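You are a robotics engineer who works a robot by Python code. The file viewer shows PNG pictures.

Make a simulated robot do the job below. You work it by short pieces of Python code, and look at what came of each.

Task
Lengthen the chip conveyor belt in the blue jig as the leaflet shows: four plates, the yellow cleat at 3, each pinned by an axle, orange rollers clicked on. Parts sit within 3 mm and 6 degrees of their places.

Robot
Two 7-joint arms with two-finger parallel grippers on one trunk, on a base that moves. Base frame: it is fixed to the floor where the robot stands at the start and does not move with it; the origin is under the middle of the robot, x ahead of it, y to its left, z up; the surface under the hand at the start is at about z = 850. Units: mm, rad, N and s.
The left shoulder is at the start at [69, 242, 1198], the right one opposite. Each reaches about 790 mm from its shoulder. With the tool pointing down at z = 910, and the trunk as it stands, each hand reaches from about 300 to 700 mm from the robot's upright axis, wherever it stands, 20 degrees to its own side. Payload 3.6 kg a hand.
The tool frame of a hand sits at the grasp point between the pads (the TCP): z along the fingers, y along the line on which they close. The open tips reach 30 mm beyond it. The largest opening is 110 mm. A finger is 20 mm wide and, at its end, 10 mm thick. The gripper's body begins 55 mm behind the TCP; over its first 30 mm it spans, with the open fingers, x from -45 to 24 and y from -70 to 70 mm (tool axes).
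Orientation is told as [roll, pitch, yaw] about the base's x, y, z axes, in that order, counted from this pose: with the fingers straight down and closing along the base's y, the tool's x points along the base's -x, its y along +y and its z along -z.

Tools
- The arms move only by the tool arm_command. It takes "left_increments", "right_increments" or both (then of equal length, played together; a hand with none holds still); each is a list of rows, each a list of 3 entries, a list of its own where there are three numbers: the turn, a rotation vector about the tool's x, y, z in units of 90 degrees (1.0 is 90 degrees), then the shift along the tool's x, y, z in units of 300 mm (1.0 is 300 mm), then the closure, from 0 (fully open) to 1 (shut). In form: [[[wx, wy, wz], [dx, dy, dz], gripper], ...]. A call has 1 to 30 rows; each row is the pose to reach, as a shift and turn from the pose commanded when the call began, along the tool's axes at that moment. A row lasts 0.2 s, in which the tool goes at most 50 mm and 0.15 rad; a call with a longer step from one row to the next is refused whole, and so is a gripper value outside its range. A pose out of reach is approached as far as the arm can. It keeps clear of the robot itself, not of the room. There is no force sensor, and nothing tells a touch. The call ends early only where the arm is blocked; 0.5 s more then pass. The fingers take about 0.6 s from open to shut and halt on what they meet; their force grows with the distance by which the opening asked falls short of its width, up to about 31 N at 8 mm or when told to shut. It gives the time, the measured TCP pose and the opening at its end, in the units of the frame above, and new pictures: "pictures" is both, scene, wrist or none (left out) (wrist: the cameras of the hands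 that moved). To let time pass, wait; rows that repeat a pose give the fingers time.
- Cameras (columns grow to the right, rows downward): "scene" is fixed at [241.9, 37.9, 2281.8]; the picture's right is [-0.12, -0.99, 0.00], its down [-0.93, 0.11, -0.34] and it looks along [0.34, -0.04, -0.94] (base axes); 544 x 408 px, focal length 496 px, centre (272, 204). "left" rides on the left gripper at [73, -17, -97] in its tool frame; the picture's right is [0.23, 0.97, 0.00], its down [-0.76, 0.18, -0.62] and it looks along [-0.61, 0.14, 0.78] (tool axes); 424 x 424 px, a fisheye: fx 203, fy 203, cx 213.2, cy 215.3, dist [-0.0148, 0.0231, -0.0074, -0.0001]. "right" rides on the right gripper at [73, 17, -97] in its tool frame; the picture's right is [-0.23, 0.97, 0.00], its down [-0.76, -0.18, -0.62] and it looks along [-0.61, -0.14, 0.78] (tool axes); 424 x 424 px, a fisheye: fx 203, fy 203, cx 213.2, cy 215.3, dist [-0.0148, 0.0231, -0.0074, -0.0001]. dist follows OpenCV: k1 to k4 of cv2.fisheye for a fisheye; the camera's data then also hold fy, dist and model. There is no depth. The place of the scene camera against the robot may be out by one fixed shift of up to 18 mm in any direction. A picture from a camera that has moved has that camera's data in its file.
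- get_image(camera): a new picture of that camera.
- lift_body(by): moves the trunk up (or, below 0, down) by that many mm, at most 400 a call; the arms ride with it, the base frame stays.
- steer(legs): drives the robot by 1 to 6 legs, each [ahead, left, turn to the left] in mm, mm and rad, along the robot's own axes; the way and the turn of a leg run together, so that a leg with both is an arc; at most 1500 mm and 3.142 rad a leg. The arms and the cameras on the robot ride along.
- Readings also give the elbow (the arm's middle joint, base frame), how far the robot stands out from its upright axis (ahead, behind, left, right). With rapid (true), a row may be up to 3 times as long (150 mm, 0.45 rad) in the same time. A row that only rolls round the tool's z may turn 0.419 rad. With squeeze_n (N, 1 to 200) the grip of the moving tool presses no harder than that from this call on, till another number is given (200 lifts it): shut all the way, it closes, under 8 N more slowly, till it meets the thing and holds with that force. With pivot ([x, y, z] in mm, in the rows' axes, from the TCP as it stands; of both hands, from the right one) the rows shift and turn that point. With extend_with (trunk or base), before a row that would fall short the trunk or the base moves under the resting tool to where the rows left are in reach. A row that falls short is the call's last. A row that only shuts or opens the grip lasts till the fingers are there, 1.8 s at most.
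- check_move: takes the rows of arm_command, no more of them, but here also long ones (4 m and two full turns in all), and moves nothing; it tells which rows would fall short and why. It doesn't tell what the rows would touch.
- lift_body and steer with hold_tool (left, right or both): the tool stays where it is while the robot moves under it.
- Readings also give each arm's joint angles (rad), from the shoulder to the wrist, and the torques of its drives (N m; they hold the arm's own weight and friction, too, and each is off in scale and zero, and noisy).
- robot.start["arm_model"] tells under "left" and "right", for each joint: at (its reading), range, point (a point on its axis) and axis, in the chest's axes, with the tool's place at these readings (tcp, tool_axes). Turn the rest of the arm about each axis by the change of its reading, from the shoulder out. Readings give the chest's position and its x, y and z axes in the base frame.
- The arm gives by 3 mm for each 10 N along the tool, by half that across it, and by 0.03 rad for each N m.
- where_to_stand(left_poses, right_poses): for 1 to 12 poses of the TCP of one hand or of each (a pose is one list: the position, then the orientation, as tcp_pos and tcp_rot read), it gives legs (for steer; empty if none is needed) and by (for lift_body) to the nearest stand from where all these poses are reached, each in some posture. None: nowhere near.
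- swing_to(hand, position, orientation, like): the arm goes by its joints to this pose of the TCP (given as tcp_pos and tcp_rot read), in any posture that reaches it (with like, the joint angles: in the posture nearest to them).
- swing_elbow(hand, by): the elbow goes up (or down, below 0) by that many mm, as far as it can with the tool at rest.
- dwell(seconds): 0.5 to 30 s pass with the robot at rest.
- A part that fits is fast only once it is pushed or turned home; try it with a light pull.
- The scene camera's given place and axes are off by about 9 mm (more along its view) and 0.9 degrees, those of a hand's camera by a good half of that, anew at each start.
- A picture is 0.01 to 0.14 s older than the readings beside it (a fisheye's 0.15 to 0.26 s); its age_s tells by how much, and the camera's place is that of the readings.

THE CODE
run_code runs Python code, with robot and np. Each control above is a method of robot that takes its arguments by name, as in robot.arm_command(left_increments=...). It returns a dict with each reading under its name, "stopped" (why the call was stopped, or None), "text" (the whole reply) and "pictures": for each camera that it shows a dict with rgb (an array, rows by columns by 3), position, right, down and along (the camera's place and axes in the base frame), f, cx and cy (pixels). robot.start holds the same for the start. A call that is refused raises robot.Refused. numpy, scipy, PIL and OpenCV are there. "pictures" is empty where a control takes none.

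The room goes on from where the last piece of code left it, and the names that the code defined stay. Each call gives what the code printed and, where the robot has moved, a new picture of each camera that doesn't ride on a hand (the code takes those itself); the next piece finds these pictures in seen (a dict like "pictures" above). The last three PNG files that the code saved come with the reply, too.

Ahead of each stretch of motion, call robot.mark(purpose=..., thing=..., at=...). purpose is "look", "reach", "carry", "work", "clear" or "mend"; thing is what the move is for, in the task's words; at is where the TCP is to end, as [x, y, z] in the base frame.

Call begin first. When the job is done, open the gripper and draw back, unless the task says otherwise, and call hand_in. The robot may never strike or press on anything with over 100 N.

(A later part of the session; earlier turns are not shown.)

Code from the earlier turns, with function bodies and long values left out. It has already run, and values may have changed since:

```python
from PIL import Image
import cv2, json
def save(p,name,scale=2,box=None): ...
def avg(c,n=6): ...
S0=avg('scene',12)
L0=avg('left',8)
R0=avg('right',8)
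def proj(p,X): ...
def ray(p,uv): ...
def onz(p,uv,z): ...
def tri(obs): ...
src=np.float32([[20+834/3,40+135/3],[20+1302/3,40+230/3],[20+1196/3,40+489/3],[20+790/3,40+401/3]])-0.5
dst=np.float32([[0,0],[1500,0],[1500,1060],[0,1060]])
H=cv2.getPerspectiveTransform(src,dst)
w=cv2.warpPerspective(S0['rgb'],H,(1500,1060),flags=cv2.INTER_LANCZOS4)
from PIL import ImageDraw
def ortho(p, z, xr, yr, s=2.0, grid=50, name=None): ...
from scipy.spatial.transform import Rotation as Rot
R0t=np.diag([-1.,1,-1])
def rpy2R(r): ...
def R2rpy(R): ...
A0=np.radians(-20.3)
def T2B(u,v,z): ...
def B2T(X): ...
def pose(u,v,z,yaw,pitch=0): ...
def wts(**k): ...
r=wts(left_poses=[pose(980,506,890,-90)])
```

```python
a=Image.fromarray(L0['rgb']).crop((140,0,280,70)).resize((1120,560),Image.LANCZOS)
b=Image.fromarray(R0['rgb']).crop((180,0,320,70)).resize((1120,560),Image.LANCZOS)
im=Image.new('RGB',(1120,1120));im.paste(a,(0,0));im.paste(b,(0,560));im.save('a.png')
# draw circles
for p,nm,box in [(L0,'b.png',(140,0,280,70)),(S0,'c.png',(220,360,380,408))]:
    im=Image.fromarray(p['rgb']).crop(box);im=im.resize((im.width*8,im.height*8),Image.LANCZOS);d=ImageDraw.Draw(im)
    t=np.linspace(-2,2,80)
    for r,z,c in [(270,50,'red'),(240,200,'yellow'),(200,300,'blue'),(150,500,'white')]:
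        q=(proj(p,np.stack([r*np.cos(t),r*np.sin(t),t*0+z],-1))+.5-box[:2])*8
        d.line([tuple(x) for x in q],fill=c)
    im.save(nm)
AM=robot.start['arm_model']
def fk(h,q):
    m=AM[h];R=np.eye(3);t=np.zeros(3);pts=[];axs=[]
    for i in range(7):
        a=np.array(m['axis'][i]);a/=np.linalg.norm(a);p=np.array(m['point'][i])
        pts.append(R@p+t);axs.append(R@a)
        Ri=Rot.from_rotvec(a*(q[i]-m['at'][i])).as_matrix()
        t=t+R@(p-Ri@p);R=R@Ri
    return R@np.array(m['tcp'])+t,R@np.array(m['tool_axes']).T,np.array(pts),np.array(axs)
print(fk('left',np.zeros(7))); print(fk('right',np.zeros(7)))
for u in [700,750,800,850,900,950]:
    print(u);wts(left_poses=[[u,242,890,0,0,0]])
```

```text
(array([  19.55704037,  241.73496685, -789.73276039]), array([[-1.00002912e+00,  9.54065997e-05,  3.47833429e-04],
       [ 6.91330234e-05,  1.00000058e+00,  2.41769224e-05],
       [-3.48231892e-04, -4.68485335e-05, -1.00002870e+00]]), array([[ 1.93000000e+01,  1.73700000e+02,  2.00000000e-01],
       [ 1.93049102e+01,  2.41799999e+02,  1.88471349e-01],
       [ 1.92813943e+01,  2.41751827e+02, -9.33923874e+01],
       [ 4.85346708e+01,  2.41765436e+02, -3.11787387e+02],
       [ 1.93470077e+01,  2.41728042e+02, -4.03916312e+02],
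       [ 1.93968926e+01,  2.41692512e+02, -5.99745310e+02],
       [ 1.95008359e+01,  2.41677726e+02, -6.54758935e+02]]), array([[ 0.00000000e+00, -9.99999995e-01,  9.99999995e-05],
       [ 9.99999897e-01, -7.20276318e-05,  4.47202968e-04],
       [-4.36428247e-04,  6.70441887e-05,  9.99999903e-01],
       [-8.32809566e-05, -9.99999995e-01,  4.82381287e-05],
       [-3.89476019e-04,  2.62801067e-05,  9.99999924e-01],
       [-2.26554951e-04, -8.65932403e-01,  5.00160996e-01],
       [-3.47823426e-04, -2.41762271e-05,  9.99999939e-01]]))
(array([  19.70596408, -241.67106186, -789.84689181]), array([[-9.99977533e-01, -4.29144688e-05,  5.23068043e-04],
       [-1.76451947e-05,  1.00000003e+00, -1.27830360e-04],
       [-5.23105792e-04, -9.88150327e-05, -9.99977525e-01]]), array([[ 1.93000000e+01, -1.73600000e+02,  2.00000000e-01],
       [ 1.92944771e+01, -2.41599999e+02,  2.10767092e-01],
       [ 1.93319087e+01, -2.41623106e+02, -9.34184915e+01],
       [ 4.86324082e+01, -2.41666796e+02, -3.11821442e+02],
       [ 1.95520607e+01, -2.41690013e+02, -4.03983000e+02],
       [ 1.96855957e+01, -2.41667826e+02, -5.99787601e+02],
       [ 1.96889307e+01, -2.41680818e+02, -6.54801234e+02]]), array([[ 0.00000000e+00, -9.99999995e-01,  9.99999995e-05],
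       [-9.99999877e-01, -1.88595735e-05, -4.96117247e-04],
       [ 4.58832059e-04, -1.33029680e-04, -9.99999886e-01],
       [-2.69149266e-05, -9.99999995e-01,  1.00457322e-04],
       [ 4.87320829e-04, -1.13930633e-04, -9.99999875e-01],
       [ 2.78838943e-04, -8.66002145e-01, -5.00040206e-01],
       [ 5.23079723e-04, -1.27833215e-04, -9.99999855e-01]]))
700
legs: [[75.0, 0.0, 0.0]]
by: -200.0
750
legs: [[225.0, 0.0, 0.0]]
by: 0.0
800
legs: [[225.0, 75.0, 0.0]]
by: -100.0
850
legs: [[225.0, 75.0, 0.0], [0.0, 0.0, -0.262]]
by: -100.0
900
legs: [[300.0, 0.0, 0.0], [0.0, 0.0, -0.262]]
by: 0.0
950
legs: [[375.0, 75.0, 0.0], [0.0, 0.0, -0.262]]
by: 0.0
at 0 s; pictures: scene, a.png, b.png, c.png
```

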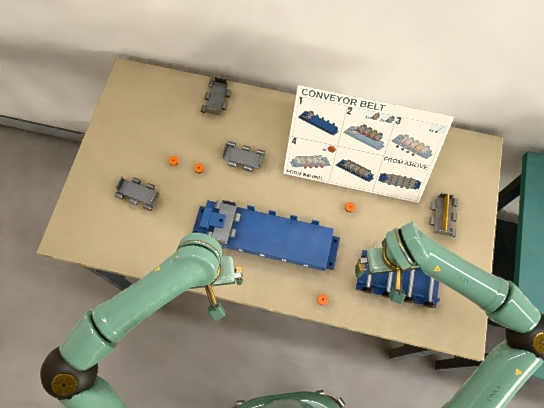

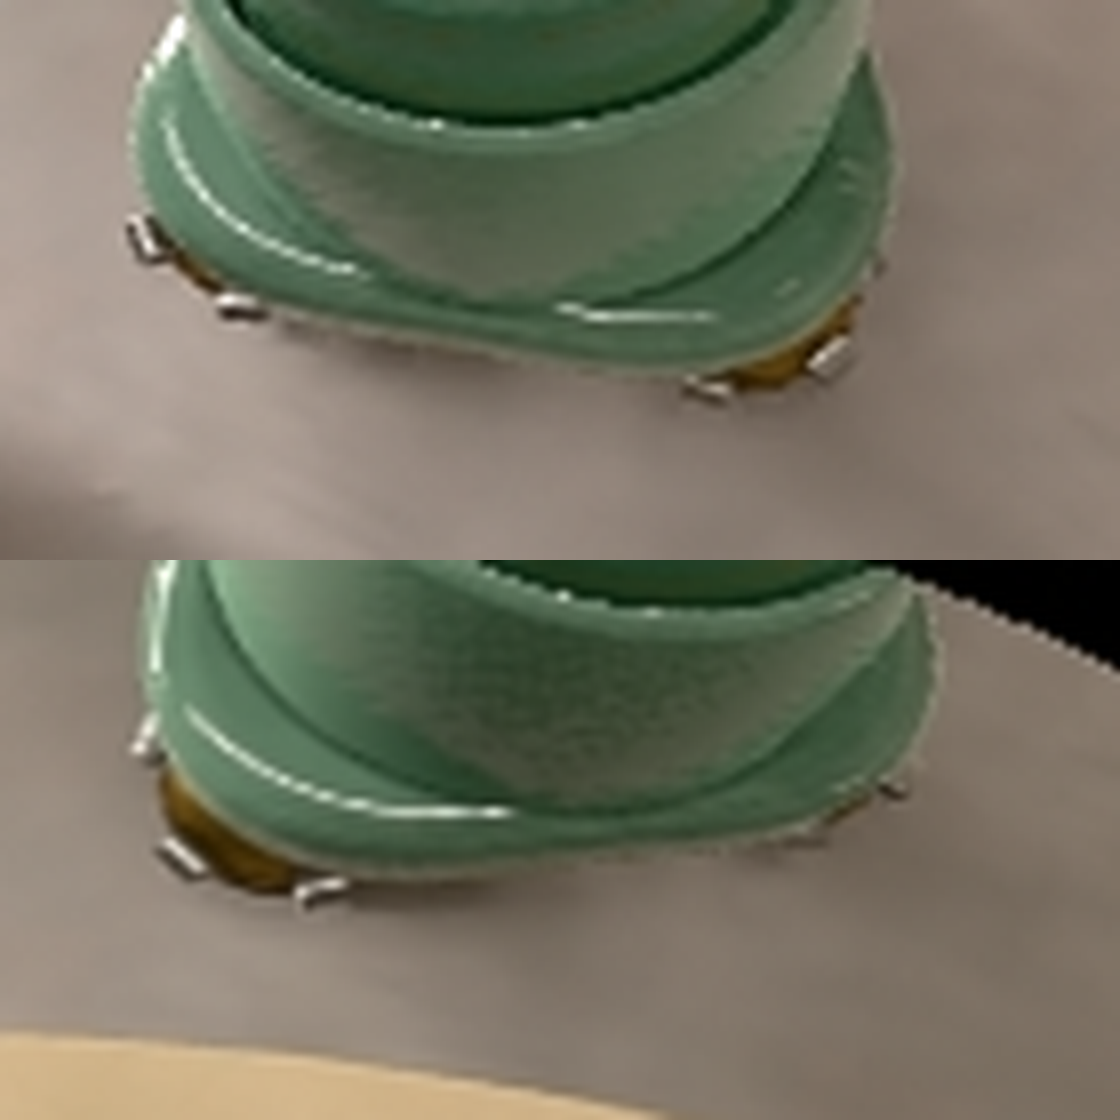

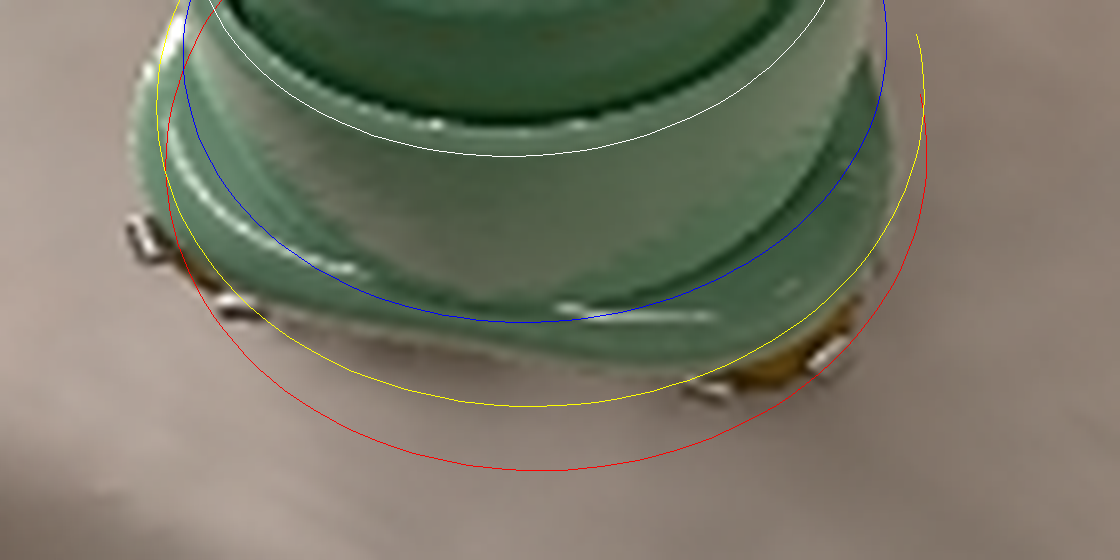

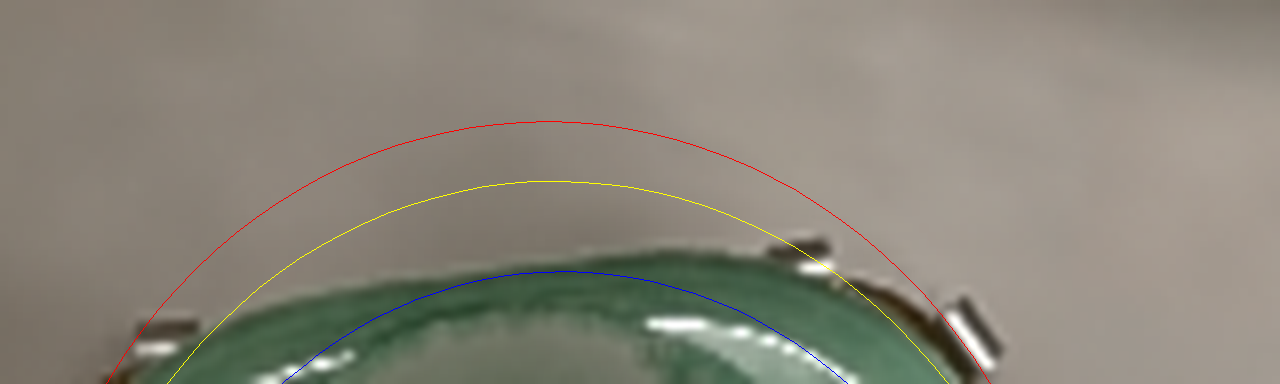

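```python
LIM={h:np.array(AM[h]['range']) for h in ['left','right']}
def rodr(a,t):
    K=np.array([[0,-a[2],a[1]],[a[2],0,-a[0]],[-a[1],a[0],0]]);return np.eye(3)+np.sin(t)*K+(1-np.cos(t))*K@K
_M={h:(np.array([np.array(a)/np.linalg.norm(a) for a in AM[h]['axis']]),np.array(AM[h]['point']),np.array(AM[h]['at']),np.array(AM[h]['tcp']),np.array(AM[h]['tool_axes']).T) for h in LIM}
def fk(h,q):
    ax,pt,at,tcp,ta=_M[h];R=np.eye(3);t=np.zeros(3);pts=[];axs=[]
    for i in range(7):
        pts.append(R@pt[i]+t);axs.append(R@ax[i])
        Ri=rodr(ax[i],q[i]-at[i]);t=t+R@(pt[i]-Ri@pt[i]);R=R@Ri
    return R@tcp+t,R@ta,np.array(pts),np.array(axs)
def ik(h,p,R,q0,it=60,null=0.05):
    q=np.array(q0,float);lo,hi=LIM[h].T;mid=(lo+hi)/2;hw=(hi-lo)/2
    for i in range(it):
        x,Rc,pts,axs=fk(h,q)
        e=np.r_[(p-x)/300,Rot.from_matrix(R@Rc.T).as_rotvec()]
        J=np.vstack([np.cross(axs,x-pts).T/300,axs.T])
        Ji=J.T@np.linalg.inv(J@J.T+1e-3*np.eye(6))
        dq=Ji@e
        if i<it-8: dq+=(np.eye(7)-np.linalg.pinv(J)@J)@(-null*((q-mid)/hw)**5*5)
        m=np.abs(dq).max()
        if m>0.3:dq*=0.3/m
        q=np.clip(q+dq,lo+.01,hi-.01)
    x,Rc,pts,axs=fk(h,q)
    err=np.linalg.norm(p-x)+100*np.linalg.norm(Rot.from_matrix(R@Rc.T).as_rotvec())
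    return q,err,np.min(np.minimum(q-lo,hi-q)),pts[3]
def chest_for(u,v,hd,cp=(49.2,0,1200.2),pitch=0.1364):
    Rz=Rot.from_euler('z',A0+np.radians(hd)).as_matrix()
    return T2B(u,v,0)+Rz@np.array(cp),Rz@Rot.from_euler('y',pitch).as_matrix()
def simpath(h,ch,q0,poses,verbose=True):
    c,Rc=ch;q=np.array(q0,float)
    x,R,_,_=fk(h,q)
    for ps in poses:
        p1=Rc.T@(np.array(ps[:3])-c);R1=Rc.T@rpy2R(ps[3:])
        rv=Rot.from_matrix(R1@R.T).as_rotvec();n=int(max(np.linalg.norm(p1-x)/50,np.linalg.norm(rv)/.2))+1
        we=0;wm=9
        for k in range(1,n+1):
            q,e,m,el=ik(h,x+(p1-x)*k/n,Rot.from_rotvec(rv*k/n).as_matrix()@R,q,it=14)
            we=max(we,e);wm=min(wm,m)
        x,R=p1,R1
        if verbose: print(np.round(B2T(ps[:3])),np.round(np.degrees([ps[3],ps[4],ps[5]-A0])),'q',np.round(q,2),'err %.1f/%.1f marg %.2f'%(e,we,wm),'elbow',np.round(B2T(Rc@el+c)))
    return q
qL0=robot.start['left_joint angles'];qR0=robot.start['right_joint angles']
for st in [(200,350,-45),(200,400,-60)]:
    print(st)
    simpath('left',chest_for(*st),qL0,[pose(980,511,980,-90),pose(980,511,890,-90),pose(980,511,1000,-90),pose(570,297,1000,-90),pose(570,297,930,-90),pose(570,297,1000,-90),pose(660,590,980,0),pose(660,590,890,0),pose(660,590,1000,0),pose(570,233,1000,-90),pose(570,233,930,-90),pose(858,420,1000,-180),pose(858,420,890,-180)])
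```

```text
(200, 350, -45)
[980. 511. 980.] [  0.   0. -90.] q [ 1.49  1.29 -1.35  0.93  2.11 -1.87 -0.56] err 0.0/0.0 marg 0.06 elbow [ 705.  601. 1180.]
[980. 511. 890.] [  0.   0. -90.] q [ 1.21  1.21 -1.24  0.81  2.02 -1.62 -0.72] err 0.0/0.0 marg 0.78 elbow [ 707.  584. 1142.]
[ 980.  511. 1000.] [  0.   0. -90.] q [ 1.38  1.28 -1.1   0.93  2.07 -2.02 -0.49] err 0.0/0.0 marg 0.79 elbow [ 705.  600. 1174.]
[ 570.  297. 1000.] [  0.   0. -90.] q [ 1.54  1.1  -1.42  2.5   2.19 -2.    1.32] err 18.3/18.3 marg 0.01 elbow [ 724.  542. 1173.]
[570. 297. 930.] [  0.   0. -90.] q [ 1.35  1.09 -1.54  2.5   1.84 -1.86  1.23] err 0.9/13.5 marg 0.01 elbow [ 719.  545. 1139.]
[ 570.  297. 1000.] [  0.   0. -90.] q [ 1.64  1.1  -1.54  2.5   2.16 -1.93  1.29] err 18.7/18.7 marg 0.01 elbow [ 725.  542. 1188.]
[660. 590. 980.] [0. 0. 0.] q [ 1.24  2.35 -1.51  2.41  1.96 -1.35  1.24] err 0.0/72.3 marg 0.01 elbow [ 466.  769. 1290.]
[660. 590. 890.] [0. 0. 0.] q [ 1.13  2.15 -1.77  2.33  1.57 -1.01  1.29] err 0.0/0.0 marg 0.13 elbow [ 525.  758. 1273.]
[ 660.  590. 1000.] [0. 0. 0.] q [ 1.03  2.41 -1.37  2.42  2.04 -1.21  1.14] err 0.0/0.0 marg 0.10 elbow [ 468.  750. 1335.]
[ 570.  233. 1000.] [  0.   0. -90.] q [ 1.52  0.87 -1.4   2.36  2.21 -2.07  1.39] err 0.0/62.3 marg 0.01 elbow [ 730.  472. 1161.]
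[570. 233. 930.] [  0.   0. -90.] q [ 1.41  0.87 -1.55  2.32  1.9  -1.89  1.27] err 0.0/0.0 marg 0.16 elbow [ 726.  477. 1133.]
[ 858.  420. 1000.] [   0.    0. -180.] q [ 1.37  1.47 -1.23  1.69  2.16 -1.93 -1.51] err 0.0/0.0 marg 0.19 elbow [ 679.  648. 1187.]
[858. 420. 890.] [   0.    0. -180.] q [ 1.12  1.4  -1.27  1.61  1.92 -1.54 -1.69] err 0.0/0.0 marg 0.79 elbow [ 684.  637. 1161.]
(200, 400, -60)
[980. 511. 980.] [  0.   0. -90.] q [ 1.47  1.67 -1.48  1.12  2.19 -1.75 -0.54] err 0.0/0.0 marg 0.04 elbow [ 714.  620. 1201.]
[980. 511. 890.] [  0.   0. -90.] q [ 1.24  1.58 -1.59  1.03  2.23 -1.38 -0.74] err 0.0/0.0 marg 0.63 elbow [ 725.  599. 1186.]
[ 980.  511. 1000.] [  0.   0. -90.] q [ 1.33  1.68 -1.29  1.13  2.22 -1.81 -0.51] err 0.0/0.0 marg 0.64 elbow [ 713.  621. 1208.]
[ 570.  297. 1000.] [  0.   0. -90.] q [ 1.09  1.3  -0.95  2.5   2.24 -2.12  1.49] err 49.6/49.6 marg 0.01 elbow [ 747.  526. 1150.]
[570. 297. 930.] [  0.   0. -90.] q [ 0.94  1.29 -1.14  2.5   1.82 -1.91  1.34] err 34.4/46.6 marg 0.01 elbow [ 741.  531. 1130.]
[ 570.  297. 1000.] [  0.   0. -90.] q [ 1.29  1.33 -1.17  2.5   2.2  -2.03  1.44] err 51.1/51.1 marg 0.01 elbow [ 749.  527. 1168.]
[660. 590. 980.] [0. 0. 0.] q [ 1.03  2.56 -1.67  2.48  1.9  -0.99  1.07] err 40.2/126.2 marg 0.01 elbow [ 518.  727. 1348.]
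[660. 590. 890.] [0. 0. 0.] q [ 0.86  2.33 -1.9   2.38  1.36 -0.59  1.36] err 0.0/0.0 marg 0.06 elbow [ 588.  703. 1337.]
[ 660.  590. 1000.] [0. 0. 0.] q [ 0.61  2.56 -1.6   2.49  2.11 -0.59  0.73] err 62.2/62.2 marg 0.01 elbow [ 558.  657. 1414.]
[ 570.  233. 1000.] [  0.   0. -90.] q [ 1.28  1.07 -1.13  2.44  2.26 -2.2   1.57] err 0.0/121.2 marg 0.01 elbow [ 751.  453. 1138.]
[570. 233. 930.] [  0.   0. -90.] q [ 1.2   1.09 -1.32  2.4   1.9  -1.95  1.39] err 0.0/0.0 marg 0.08 elbow [ 747.  462. 1121.]
[ 858.  420. 1000.] [   0.    0. -180.] q [ 1.13  1.84 -1.16  1.81  2.18 -1.67 -1.59] err 0.0/0.0 marg 0.11 elbow [ 690.  651. 1238.]
[858. 420. 890.] [   0.    0. -180.] q [ 1.03  1.73 -1.38  1.74  1.95 -1.27 -1.73] err 0.0/0.0 marg 0.71 elbow [ 708.  628. 1215.]
at 0 s; pictures: none, as the robot has not moved
```

```python
LOG=[]   # pictures with tool poses
ST={}
def upd(r):
    for k,v in r.items():
        if k not in('pictures','text'): ST[k]=v
    return r
upd(robot.start)
def tcp(h): return np.array(ST[h+'_tcp_pos']),rpy2R(ST[h+'_tcp_rot'])
def stamp(p,h,tag):
    p=dict(p);p['hand']=h;p['tag']=tag
    if h in('left','right'):
        p['tp'],p['tR']=tcp(h);p['grip']=ST[h+'_grip_width']
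    p['base']=ST['robot x, y, heading'];LOG.append(p);return p
L0=stamp(L0,'left','start');R0=stamp(R0,'right','start');S0=stamp(S0,'scene','start')
def snap(h,tag,n=5): return stamp(avg(h,n),h,tag)
def drive(u,v,hd):
    x,y,th=ST['robot x, y, heading'];g=T2B(u,v,0)[:2]-[x,y];dth=A0+np.radians(hd)-th
    a=-(th+dth/2);g=np.array([[np.cos(a),-np.sin(a)],[np.sin(a),np.cos(a)]])@g/np.sinc(dth/2/np.pi)
    print('leg',g,dth)
    r=upd(robot.steer(legs=[[float(g[0]),float(g[1]),float(dth)]]));print(r['text']);return r
robot.mark(purpose='reach',thing='first grey plate',at=[float(x) for x in T2B(660,590,885)])
r=drive(190,300,-20)
print(B2T(list(ST['robot x, y, heading'][:2])+[0]))
S1=snap('scene','st1',8);L1=snap('left','st1');R1=snap('right','st1')
print({k:v for k,v in S1.items() if k!='rgb'})
save(L1,'l.png',2.5);save(R1,'r.png',2.5)
```

```text
leg [194.25898648 303.52821446] -0.7063676885537148
time_s: 3.2
left_tcp_pos: [714.8, 26.4, 1231.0]
left_tcp_rot: [-0.001, -0.001, -0.696]
left_grip_width: 109.8
left_joint angles: [2.337, 0.539, -1.717, 1.618, 2.862, -2.145, 1.827]
left_joint torques: [13.19, -1.04, 5.67, -3.03, 0.1, 0.02, -0.02]
left_elbow: [748.0, 308.2, 1362.6]
right_tcp_pos: [463.5, -274.5, 1160.9]
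right_tcp_rot: [0.0, 0.002, -0.697]
right_grip_width: 110.2
right_joint angles: [2.194, 0.88, -1.712, 1.819, -1.953, 2.138, -2.937]
right_joint torques: [17.18, -2.16, 7.71, -2.69, 0.0, -0.04, 0.01]
right_elbow: [185.2, -315.4, 1297.7]
trunk travel left (down, up): [-314.0, 449.0]
robot x, y, heading: [276.2, 210.2, -0.698]
stands out: [509.0, 280.0, 445.0, 534.0]
chest position: [315.1, 178.8, 1201.2]
chest axes: [[0.7597, -0.636, -0.1357], [0.642, 0.7667, 0.0007], [0.1036, -0.0876, 0.9908]]
[186.11904978 292.96788102   0.        ]
{'position': array([ 241.9,   37.9, 2281.8]), 'right': array([-0.1215, -0.9926,  0.    ]), 'down': array([-0.9335,  0.1142, -0.34  ]), 'along': array([ 0.3375, -0.0413, -0.9404]), 'f': 496.1, 'cx': 272.0, 'cy': 204.0, 'age_s': 0.025, 'hand': 'scene', 'tag': 'st1', 'base': [276.2, 210.2, -0.698]}
at 3 s; pictures: scene, l.png, r.png
```

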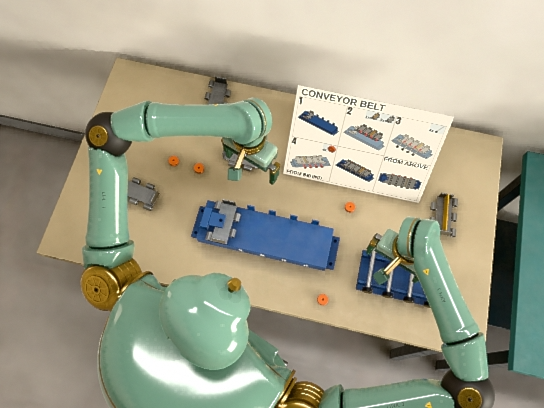

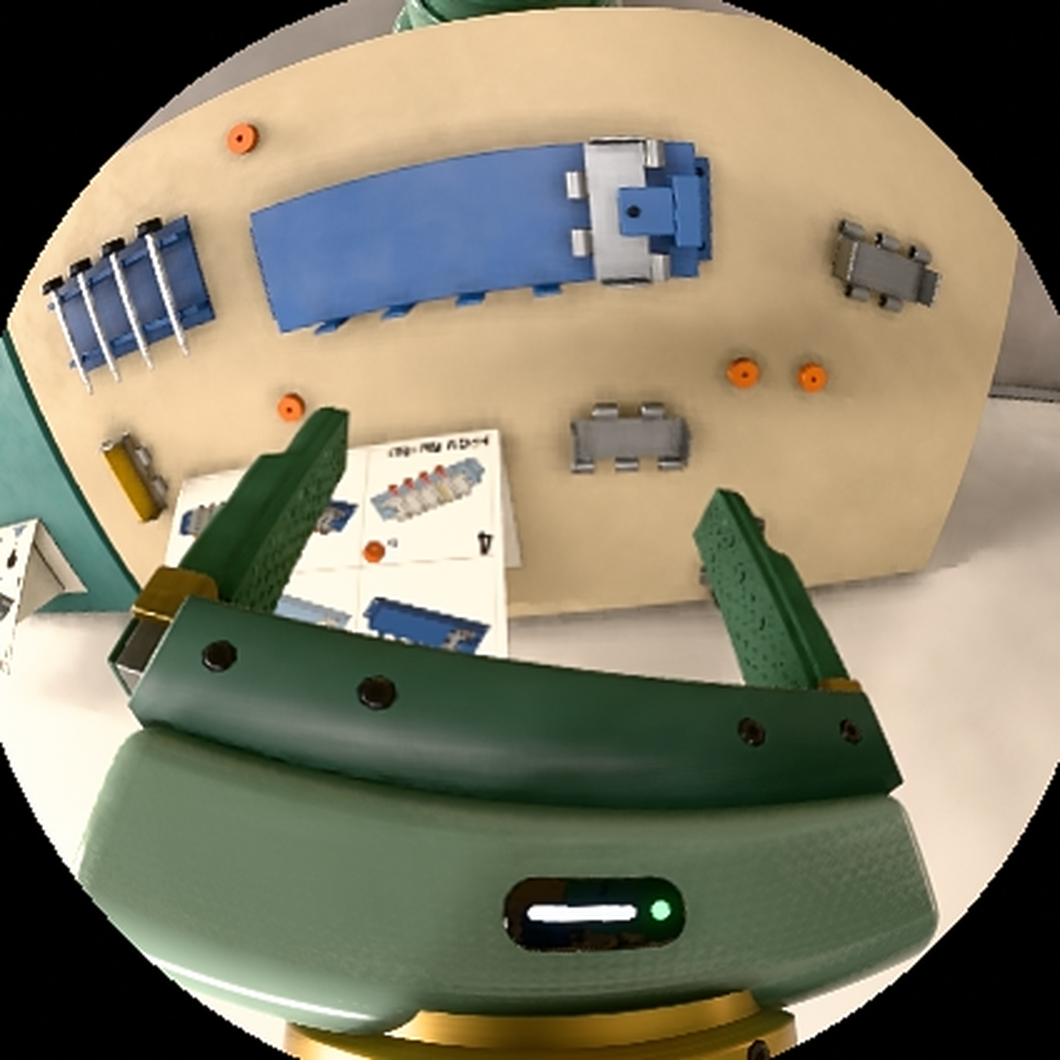

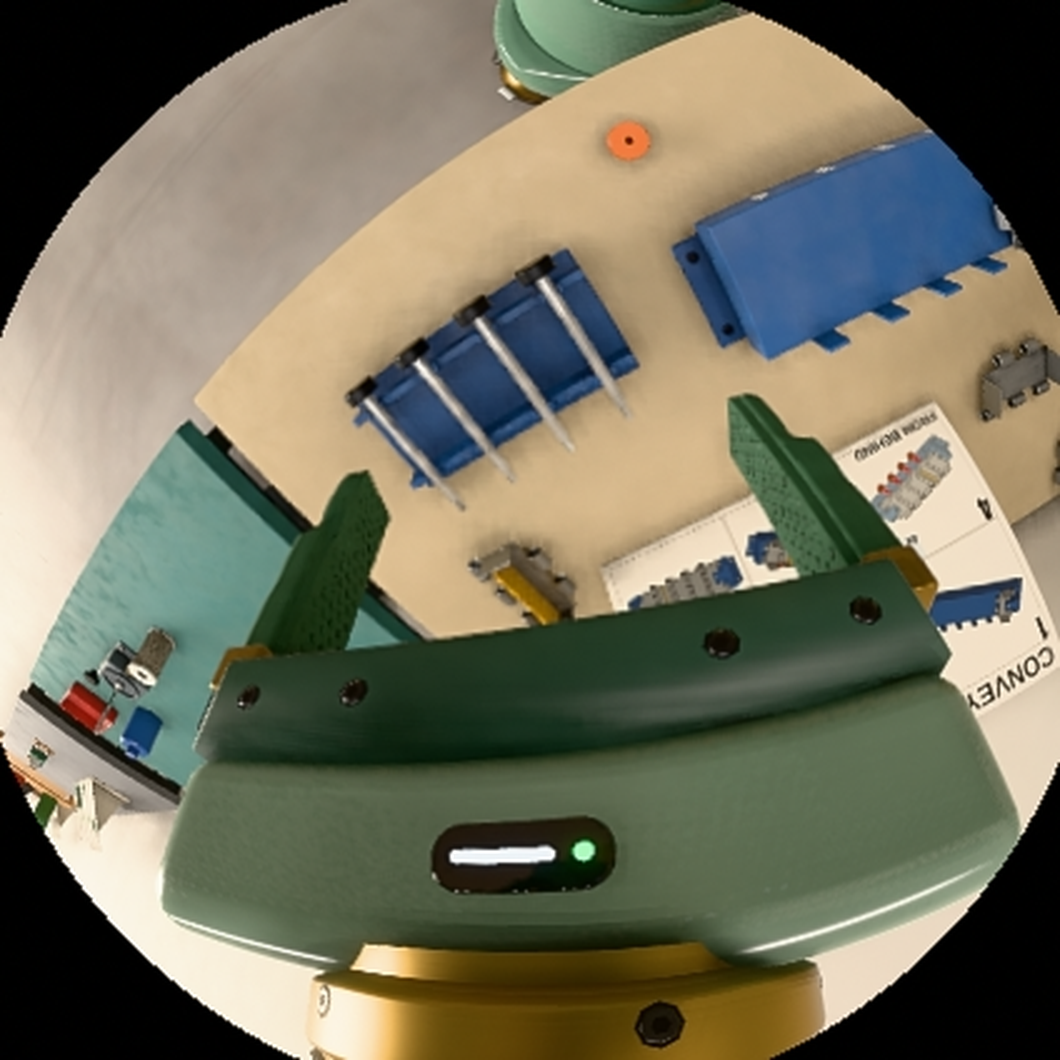

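```python
def TB(X):
    X=np.asarray(X,float);return np.stack([X[...,0]*np.cos(A0)-X[...,1]*np.sin(A0),X[...,0]*np.sin(A0)+X[...,1]*np.cos(A0),X[...,2]],-1)
def orthoT(p,z,ur,vr,s=4.0,grid=20,name=None,alpha=50):
    H=int((ur[1]-ur[0])*s);W=int((vr[1]-vr[0])*s)
    v,u=np.mgrid[0:H,0:W]
    X=TB(np.stack([ur[1]-(v+.5)/s,vr[1]-(u+.5)/s,np.full(u.shape,float(z))],-1))
    uv=proj(p,X).astype(np.float32)
    im=cv2.remap(p['rgb'],uv[...,0],uv[...,1],cv2.INTER_CUBIC)
    im=Image.fromarray(im);d=ImageDraw.Draw(im,'RGBA')
    if grid:
        for x in np.arange(np.ceil(ur[0]/grid)*grid,ur[1],grid):
            d.line([(0,(ur[1]-x)*s),(W,(ur[1]-x)*s)],fill=(255,255,255,alpha));d.text((2,(ur[1]-x)*s),str(int(x)),fill=(255,0,0,255))
        for y in np.arange(np.ceil(vr[0]/grid)*grid,vr[1],grid):
            d.line([((vr[1]-y)*s,0),((vr[1]-y)*s,H)],fill=(255,255,255,alpha));d.text(((vr[1]-y)*s+2,2),str(int(y)),fill=(255,0,0,255))
    if name: im.save(name)
    return im
def zoom(p,box,s=8,name=None,tick=10,gamma=1):
    im=Image.fromarray((255*(p['rgb']/255.)**gamma).astype(np.uint8)).crop(box);im=im.resize((im.width*s,im.height*s),Image.BICUBIC);d=ImageDraw.Draw(im,'RGBA')
    if tick:
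      for x in range(-(-box[0]//tick)*tick,box[2],tick):
        X=(x-box[0]+.5)*s;d.line([(X,0),(X,8)],fill=(255,0,0,255));d.text((X+2,8),str(x),fill=(255,0,0,255))
      for y in range(-(-box[1]//tick)*tick,box[3],tick):
        Y=(y-box[1]+.5)*s;d.line([(0,Y),(8,Y)],fill=(255,0,0,255));d.text((10,Y-5),str(y),fill=(255,0,0,255))
    if name: im.save(name)
    return im
orthoT(L1,890,(520,740),(20,480),3.4,name='a.png')
orthoT(L1,855,(560,940),(280,760),3,name='b.png')
zoom(R1,(130,90,270,215),9,'c.png')
```

```text
at 3 s; pictures: a.png, b.png, c.png
```

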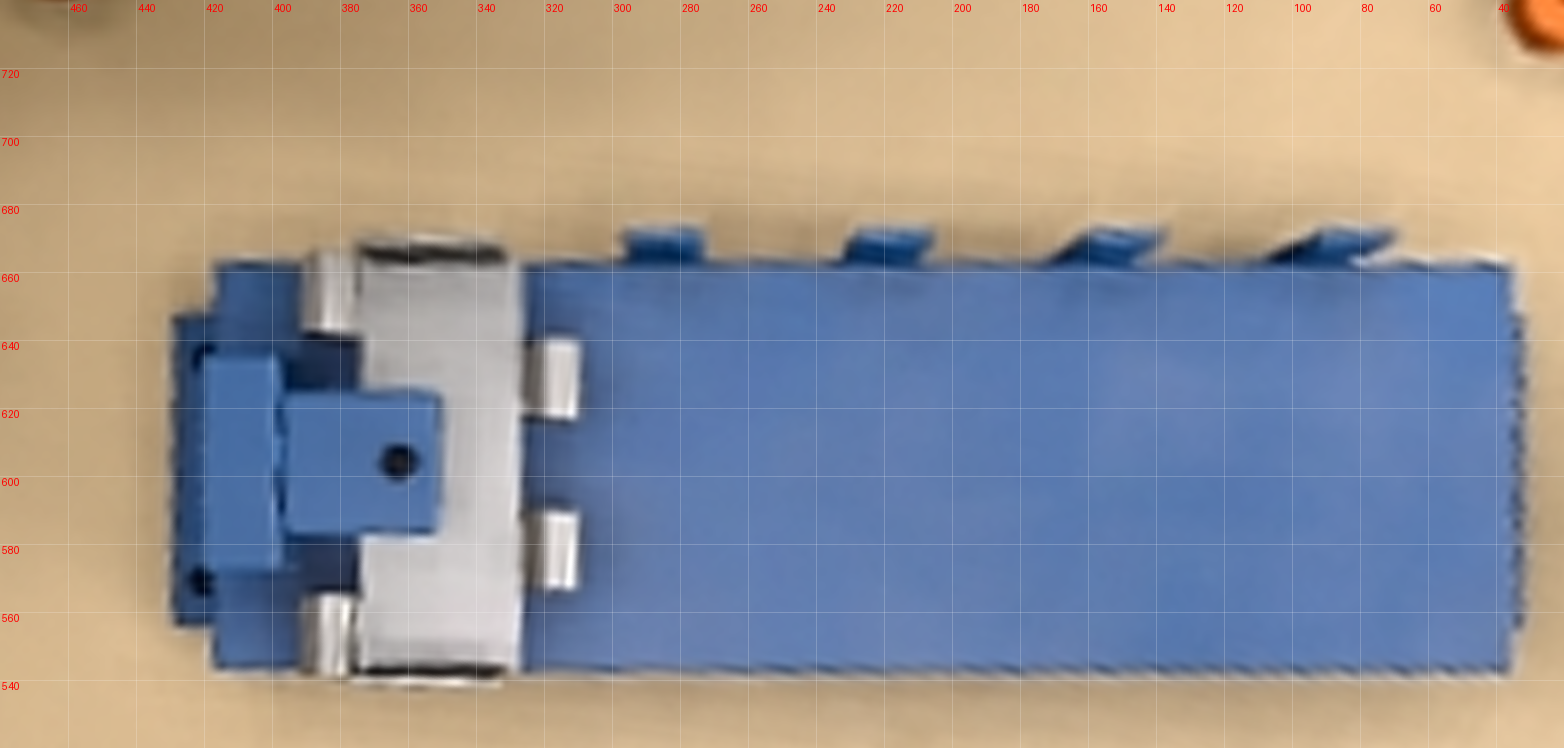

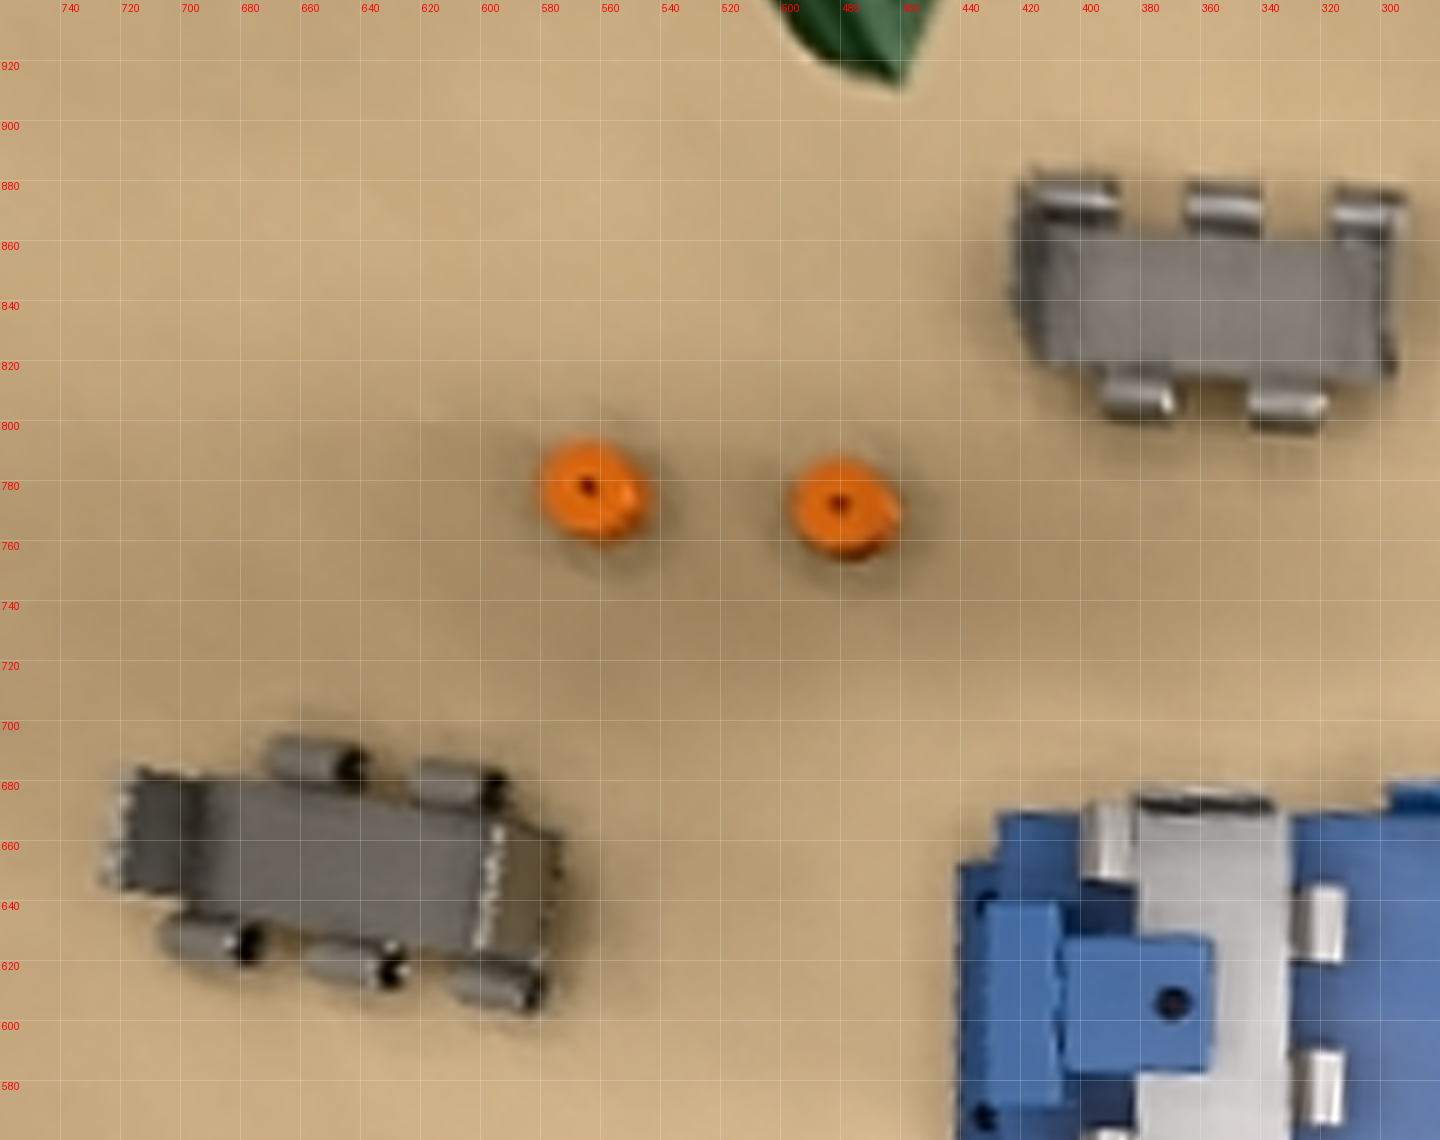

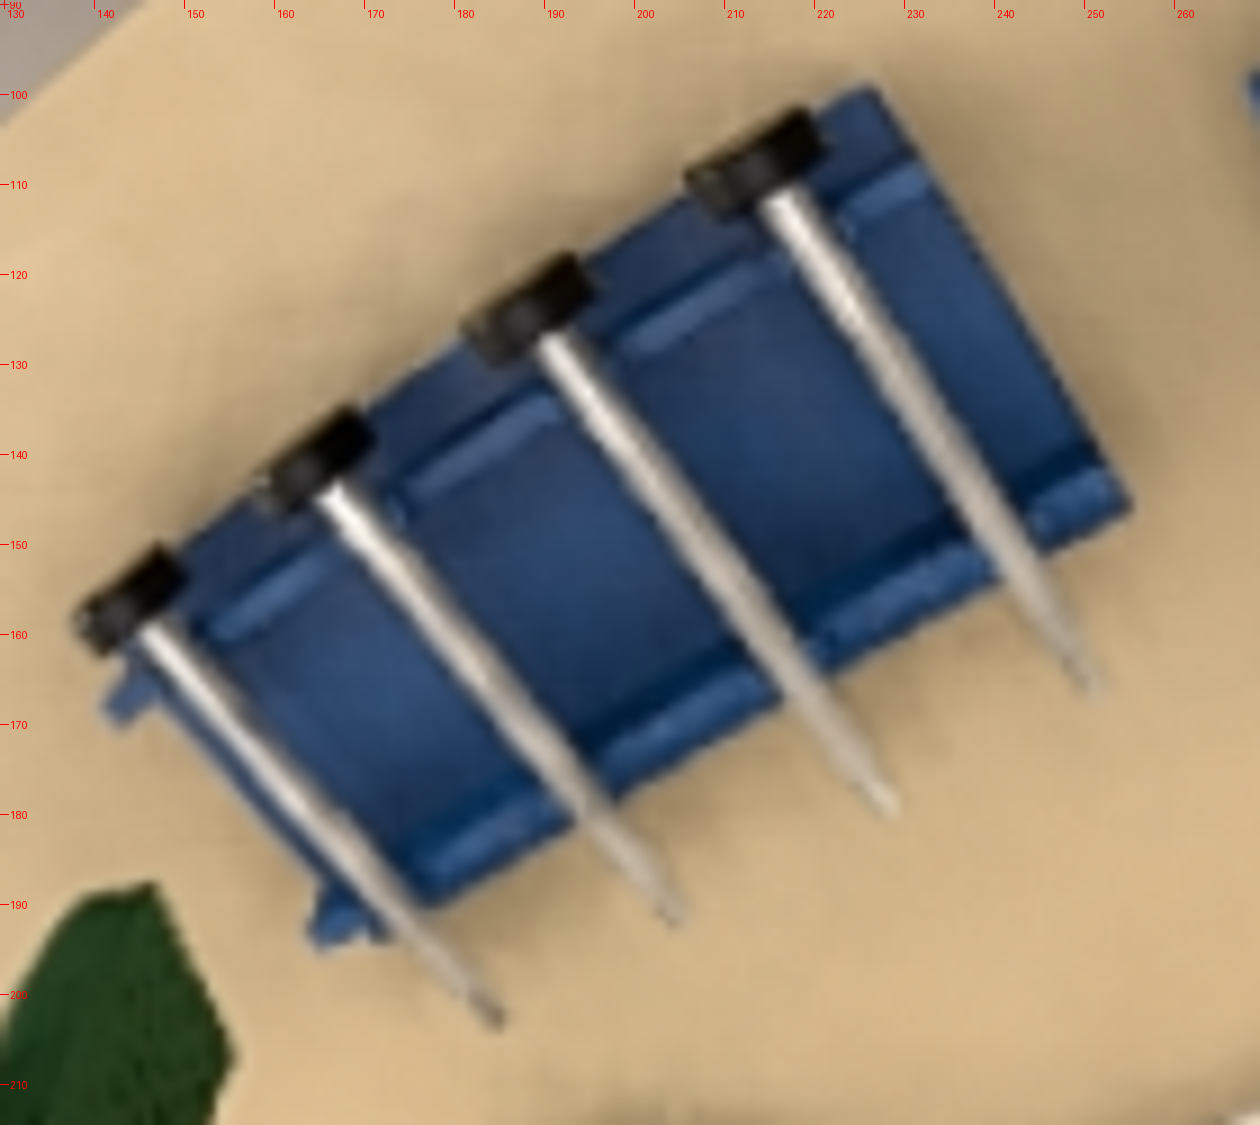

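```python
GRIP={'left':0.0,'right':0.0}
def g_of(w): return float(np.clip(1-w/110.,0,1))
def PR(u,v,z,yaw,pitch=0):
    ps=pose(u,v,z,yaw,pitch);return np.array(ps[:3]),rpy2R(ps[3:])
def plan(h,wps,grip=None,vmax=42,wmax=0.135,blend=40,gspan=(0,0.7),start=None,ramp=2.0):
    p0,Rs=start if start is not None else tcp(h)
    ps=[p0]+[w[0] for w in wps];Rl=[Rs]+[w[1] for w in wps]
    P=[p0];Q=[Rot.from_matrix(Rs).as_quat()];du=0.02
    for i in range(len(wps)):
        rv=Rot.from_matrix(Rl[i+1]@Rl[i].T).as_rotvec()
        L=max(np.linalg.norm(ps[i+1]-ps[i])/vmax,np.linalg.norm(rv)/wmax);n=max(int(np.ceil(L/du)),1)
        t=np.arange(1,n+1)/n
        P+=list(ps[i]+np.outer(t,ps[i+1]-ps[i]))
        for q in (Rot.from_rotvec(np.outer(t,rv))*Rot.from_matrix(Rl[i])).as_quat():
            Q.append(q if q@Q[-1]>0 else -q)
    X=np.hstack([np.array(P),np.array(Q)])
    k=min(int(blend/vmax/du),len(X)//2)
    if k>0 and len(wps)>1:
        Xp=np.vstack([np.repeat(X[:1],2*k,0),X,np.repeat(X[-1:],2*k,0)])
        X=np.stack([np.convolve(Xp[:,j],np.ones(2*k+1)/(2*k+1),'valid') for j in range(7)],1)
    X[:,3:]/=np.linalg.norm(X[:,3:],axis=1,keepdims=True)
    ds=np.maximum(np.linalg.norm(np.diff(X[:,:3],axis=0),axis=1)/vmax,2*np.linalg.norm(np.diff(X[:,3:],axis=0),axis=1)/wmax)+1e-9
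    s=np.r_[0,np.cumsum(ds)];N=max(int(np.ceil(s[-1]+ramp*0.75)),1)
    while True:
        tt=np.arange(N)+.5;vel=np.minimum(1,np.minimum(tt,N-tt)/max(ramp,1e-3))
        if vel.sum()>=s[-1]*vel.max()/1.0 or N>200:break
        N+=1
    ss=np.cumsum(vel)/vel.sum()*s[-1]
    Y=np.stack([np.interp(ss,s,X[:,j]) for j in range(7)],1)
    g0=GRIP[h];g1=g0 if grip is None else g_of(grip)
    out=[]
    for i,y in enumerate(Y):
        f=np.clip(((i+1)/N-gspan[0])/(gspan[1]-gspan[0]),0,1)
        out.append((y[:3],Rot.from_quat(y[3:]).as_matrix(),g0+(g1-g0)*f))
    return out
def torows(path,ref):
    p0,Rs=ref
    return [[(Rot.from_matrix(Rs.T@R).as_rotvec()/(np.pi/2)).tolist(),(Rs.T@(p-p0)/300).tolist(),float(g)] for p,R,g in path]
def show(h):
    p,R=tcp(h);r=R2rpy(Rot.from_euler('z',-A0).as_matrix()@R)
    print(h,'T',np.round(B2T(p),1),'rpy',np.round(np.degrees(r),2),'w',ST[h+'_grip_width'],'q',ST[h+'_joint angles'],'tq',ST[h+'_joint torques'])
def run(paths,check=True,**kw):
    n=max(len(p) for p in paths.values())
    paths={h:p+[p[-1]]*(n-len(p)) for h,p in paths.items()}
    refs={h:tcp(h) for h in paths}
    for i in range(0,n,30):
        args={h+'_increments':torows(p[i:i+30],refs[h]) for h,p in paths.items()}
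        if check:
            c=robot.check_move(**args)
            if 'short' in c['text'] and 'no row' not in c['text'].lower() and 'none' not in c['text'].lower():
                print('CHECK:',c['text']);raise RuntimeError('check failed')
        r=upd(robot.arm_command(**args,**kw))
        for h,p in paths.items():
            e=p[min(i+29,n-1)];GRIP[h]=e[2];refs[h]=(e[0],e[1])
        if r['stopped']: print('STOPPED',r['stopped']);break
    print('t',ST['time_s'],'rows',n,'chest',ST['chest position'])
    for h in paths: show(h)
    return r
def go(h,wps,check=True,kw={},**k): return run({h:plan(h,wps,**k)},check=check,**kw)
def chk(h,wps,**k):
    p=plan(h,wps,**k);print(len(p),robot.check_move(**{h+'_increments':torows(p[:30],tcp(h))})['text']);return p
def mark(purpose,thing,p): robot.mark(purpose=purpose,thing=thing,at=[round(float(x),1) for x in p])
p=chk('left',[PR(680,577,985,-7.5)],grip=36)
for a in p: print(np.round(B2T(a[0])),round(a[2],2))
```

```text
12 every row is in reach
[ 662.  280. 1225.] 0.08
[ 663.  303. 1206.] 0.16
[ 665.  334. 1182.] 0.24
[ 667.  364. 1157.] 0.32
[ 669.  394. 1133.] 0.4
[ 671.  425. 1108.] 0.48
[ 672.  455. 1083.] 0.56
[ 674.  486. 1059.] 0.64
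[ 676.  516. 1034.] 0.67
[ 678.  547. 1010.] 0.67
[680. 569. 991.] 0.67
[680. 577. 985.] 0.67
at 3 s; pictures: scene
```

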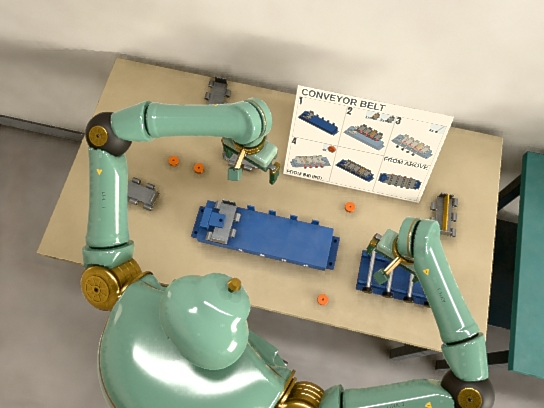

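```python
def run(paths,check=True,**kw):
    n=max(len(p) for p in paths.values())
    paths={h:p+[p[-1]]*(n-len(p)) for h,p in paths.items()}
    refs={h:tcp(h) for h in paths}
    for i in range(0,n,30):
        args={h+'_increments':torows(p[i:i+30],refs[h]) for h,p in paths.items()}
        if check:
            c=robot.check_move(**args)
            if 'every row is in reach' not in c['text']:
                print('CHECK:',c['text']);raise RuntimeError('check failed')
        r=upd(robot.arm_command(**args,**kw))
        for h,p in paths.items():
            e=p[min(i+29,n-1)];GRIP[h]=e[2];refs[h]=(e[0],e[1])
        if r['stopped']: print('STOPPED',r['stopped']);break
    print('t',ST['time_s'],'rows',n,'chest',ST['chest position'])
    for h in paths: show(h)
    return r
mark('reach','first grey plate',T2B(642,577,895))
r=go('left',[PR(680,577,975,-7.5)],grip=36)
L2=snap('left','overA')
save(L2,'l.png',2.5)
zoom(L2,(150,60,350,220),7,'a.png')
```

```text
t 6.2 rows 12 chest [315.5, 179.2, 1201.2]
left T [680.5 578.1 976. ] rpy [-0.11  0.   -7.32] w 36.2 q [1.852, 1.539, -1.826, 2.066, 2.073, -1.773, 1.293] tq [7.12, -2.31, 6.54, 0.17, 0.19, -0.06, 0.05]
at 6 s; pictures: scene, l.png, a.png
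```

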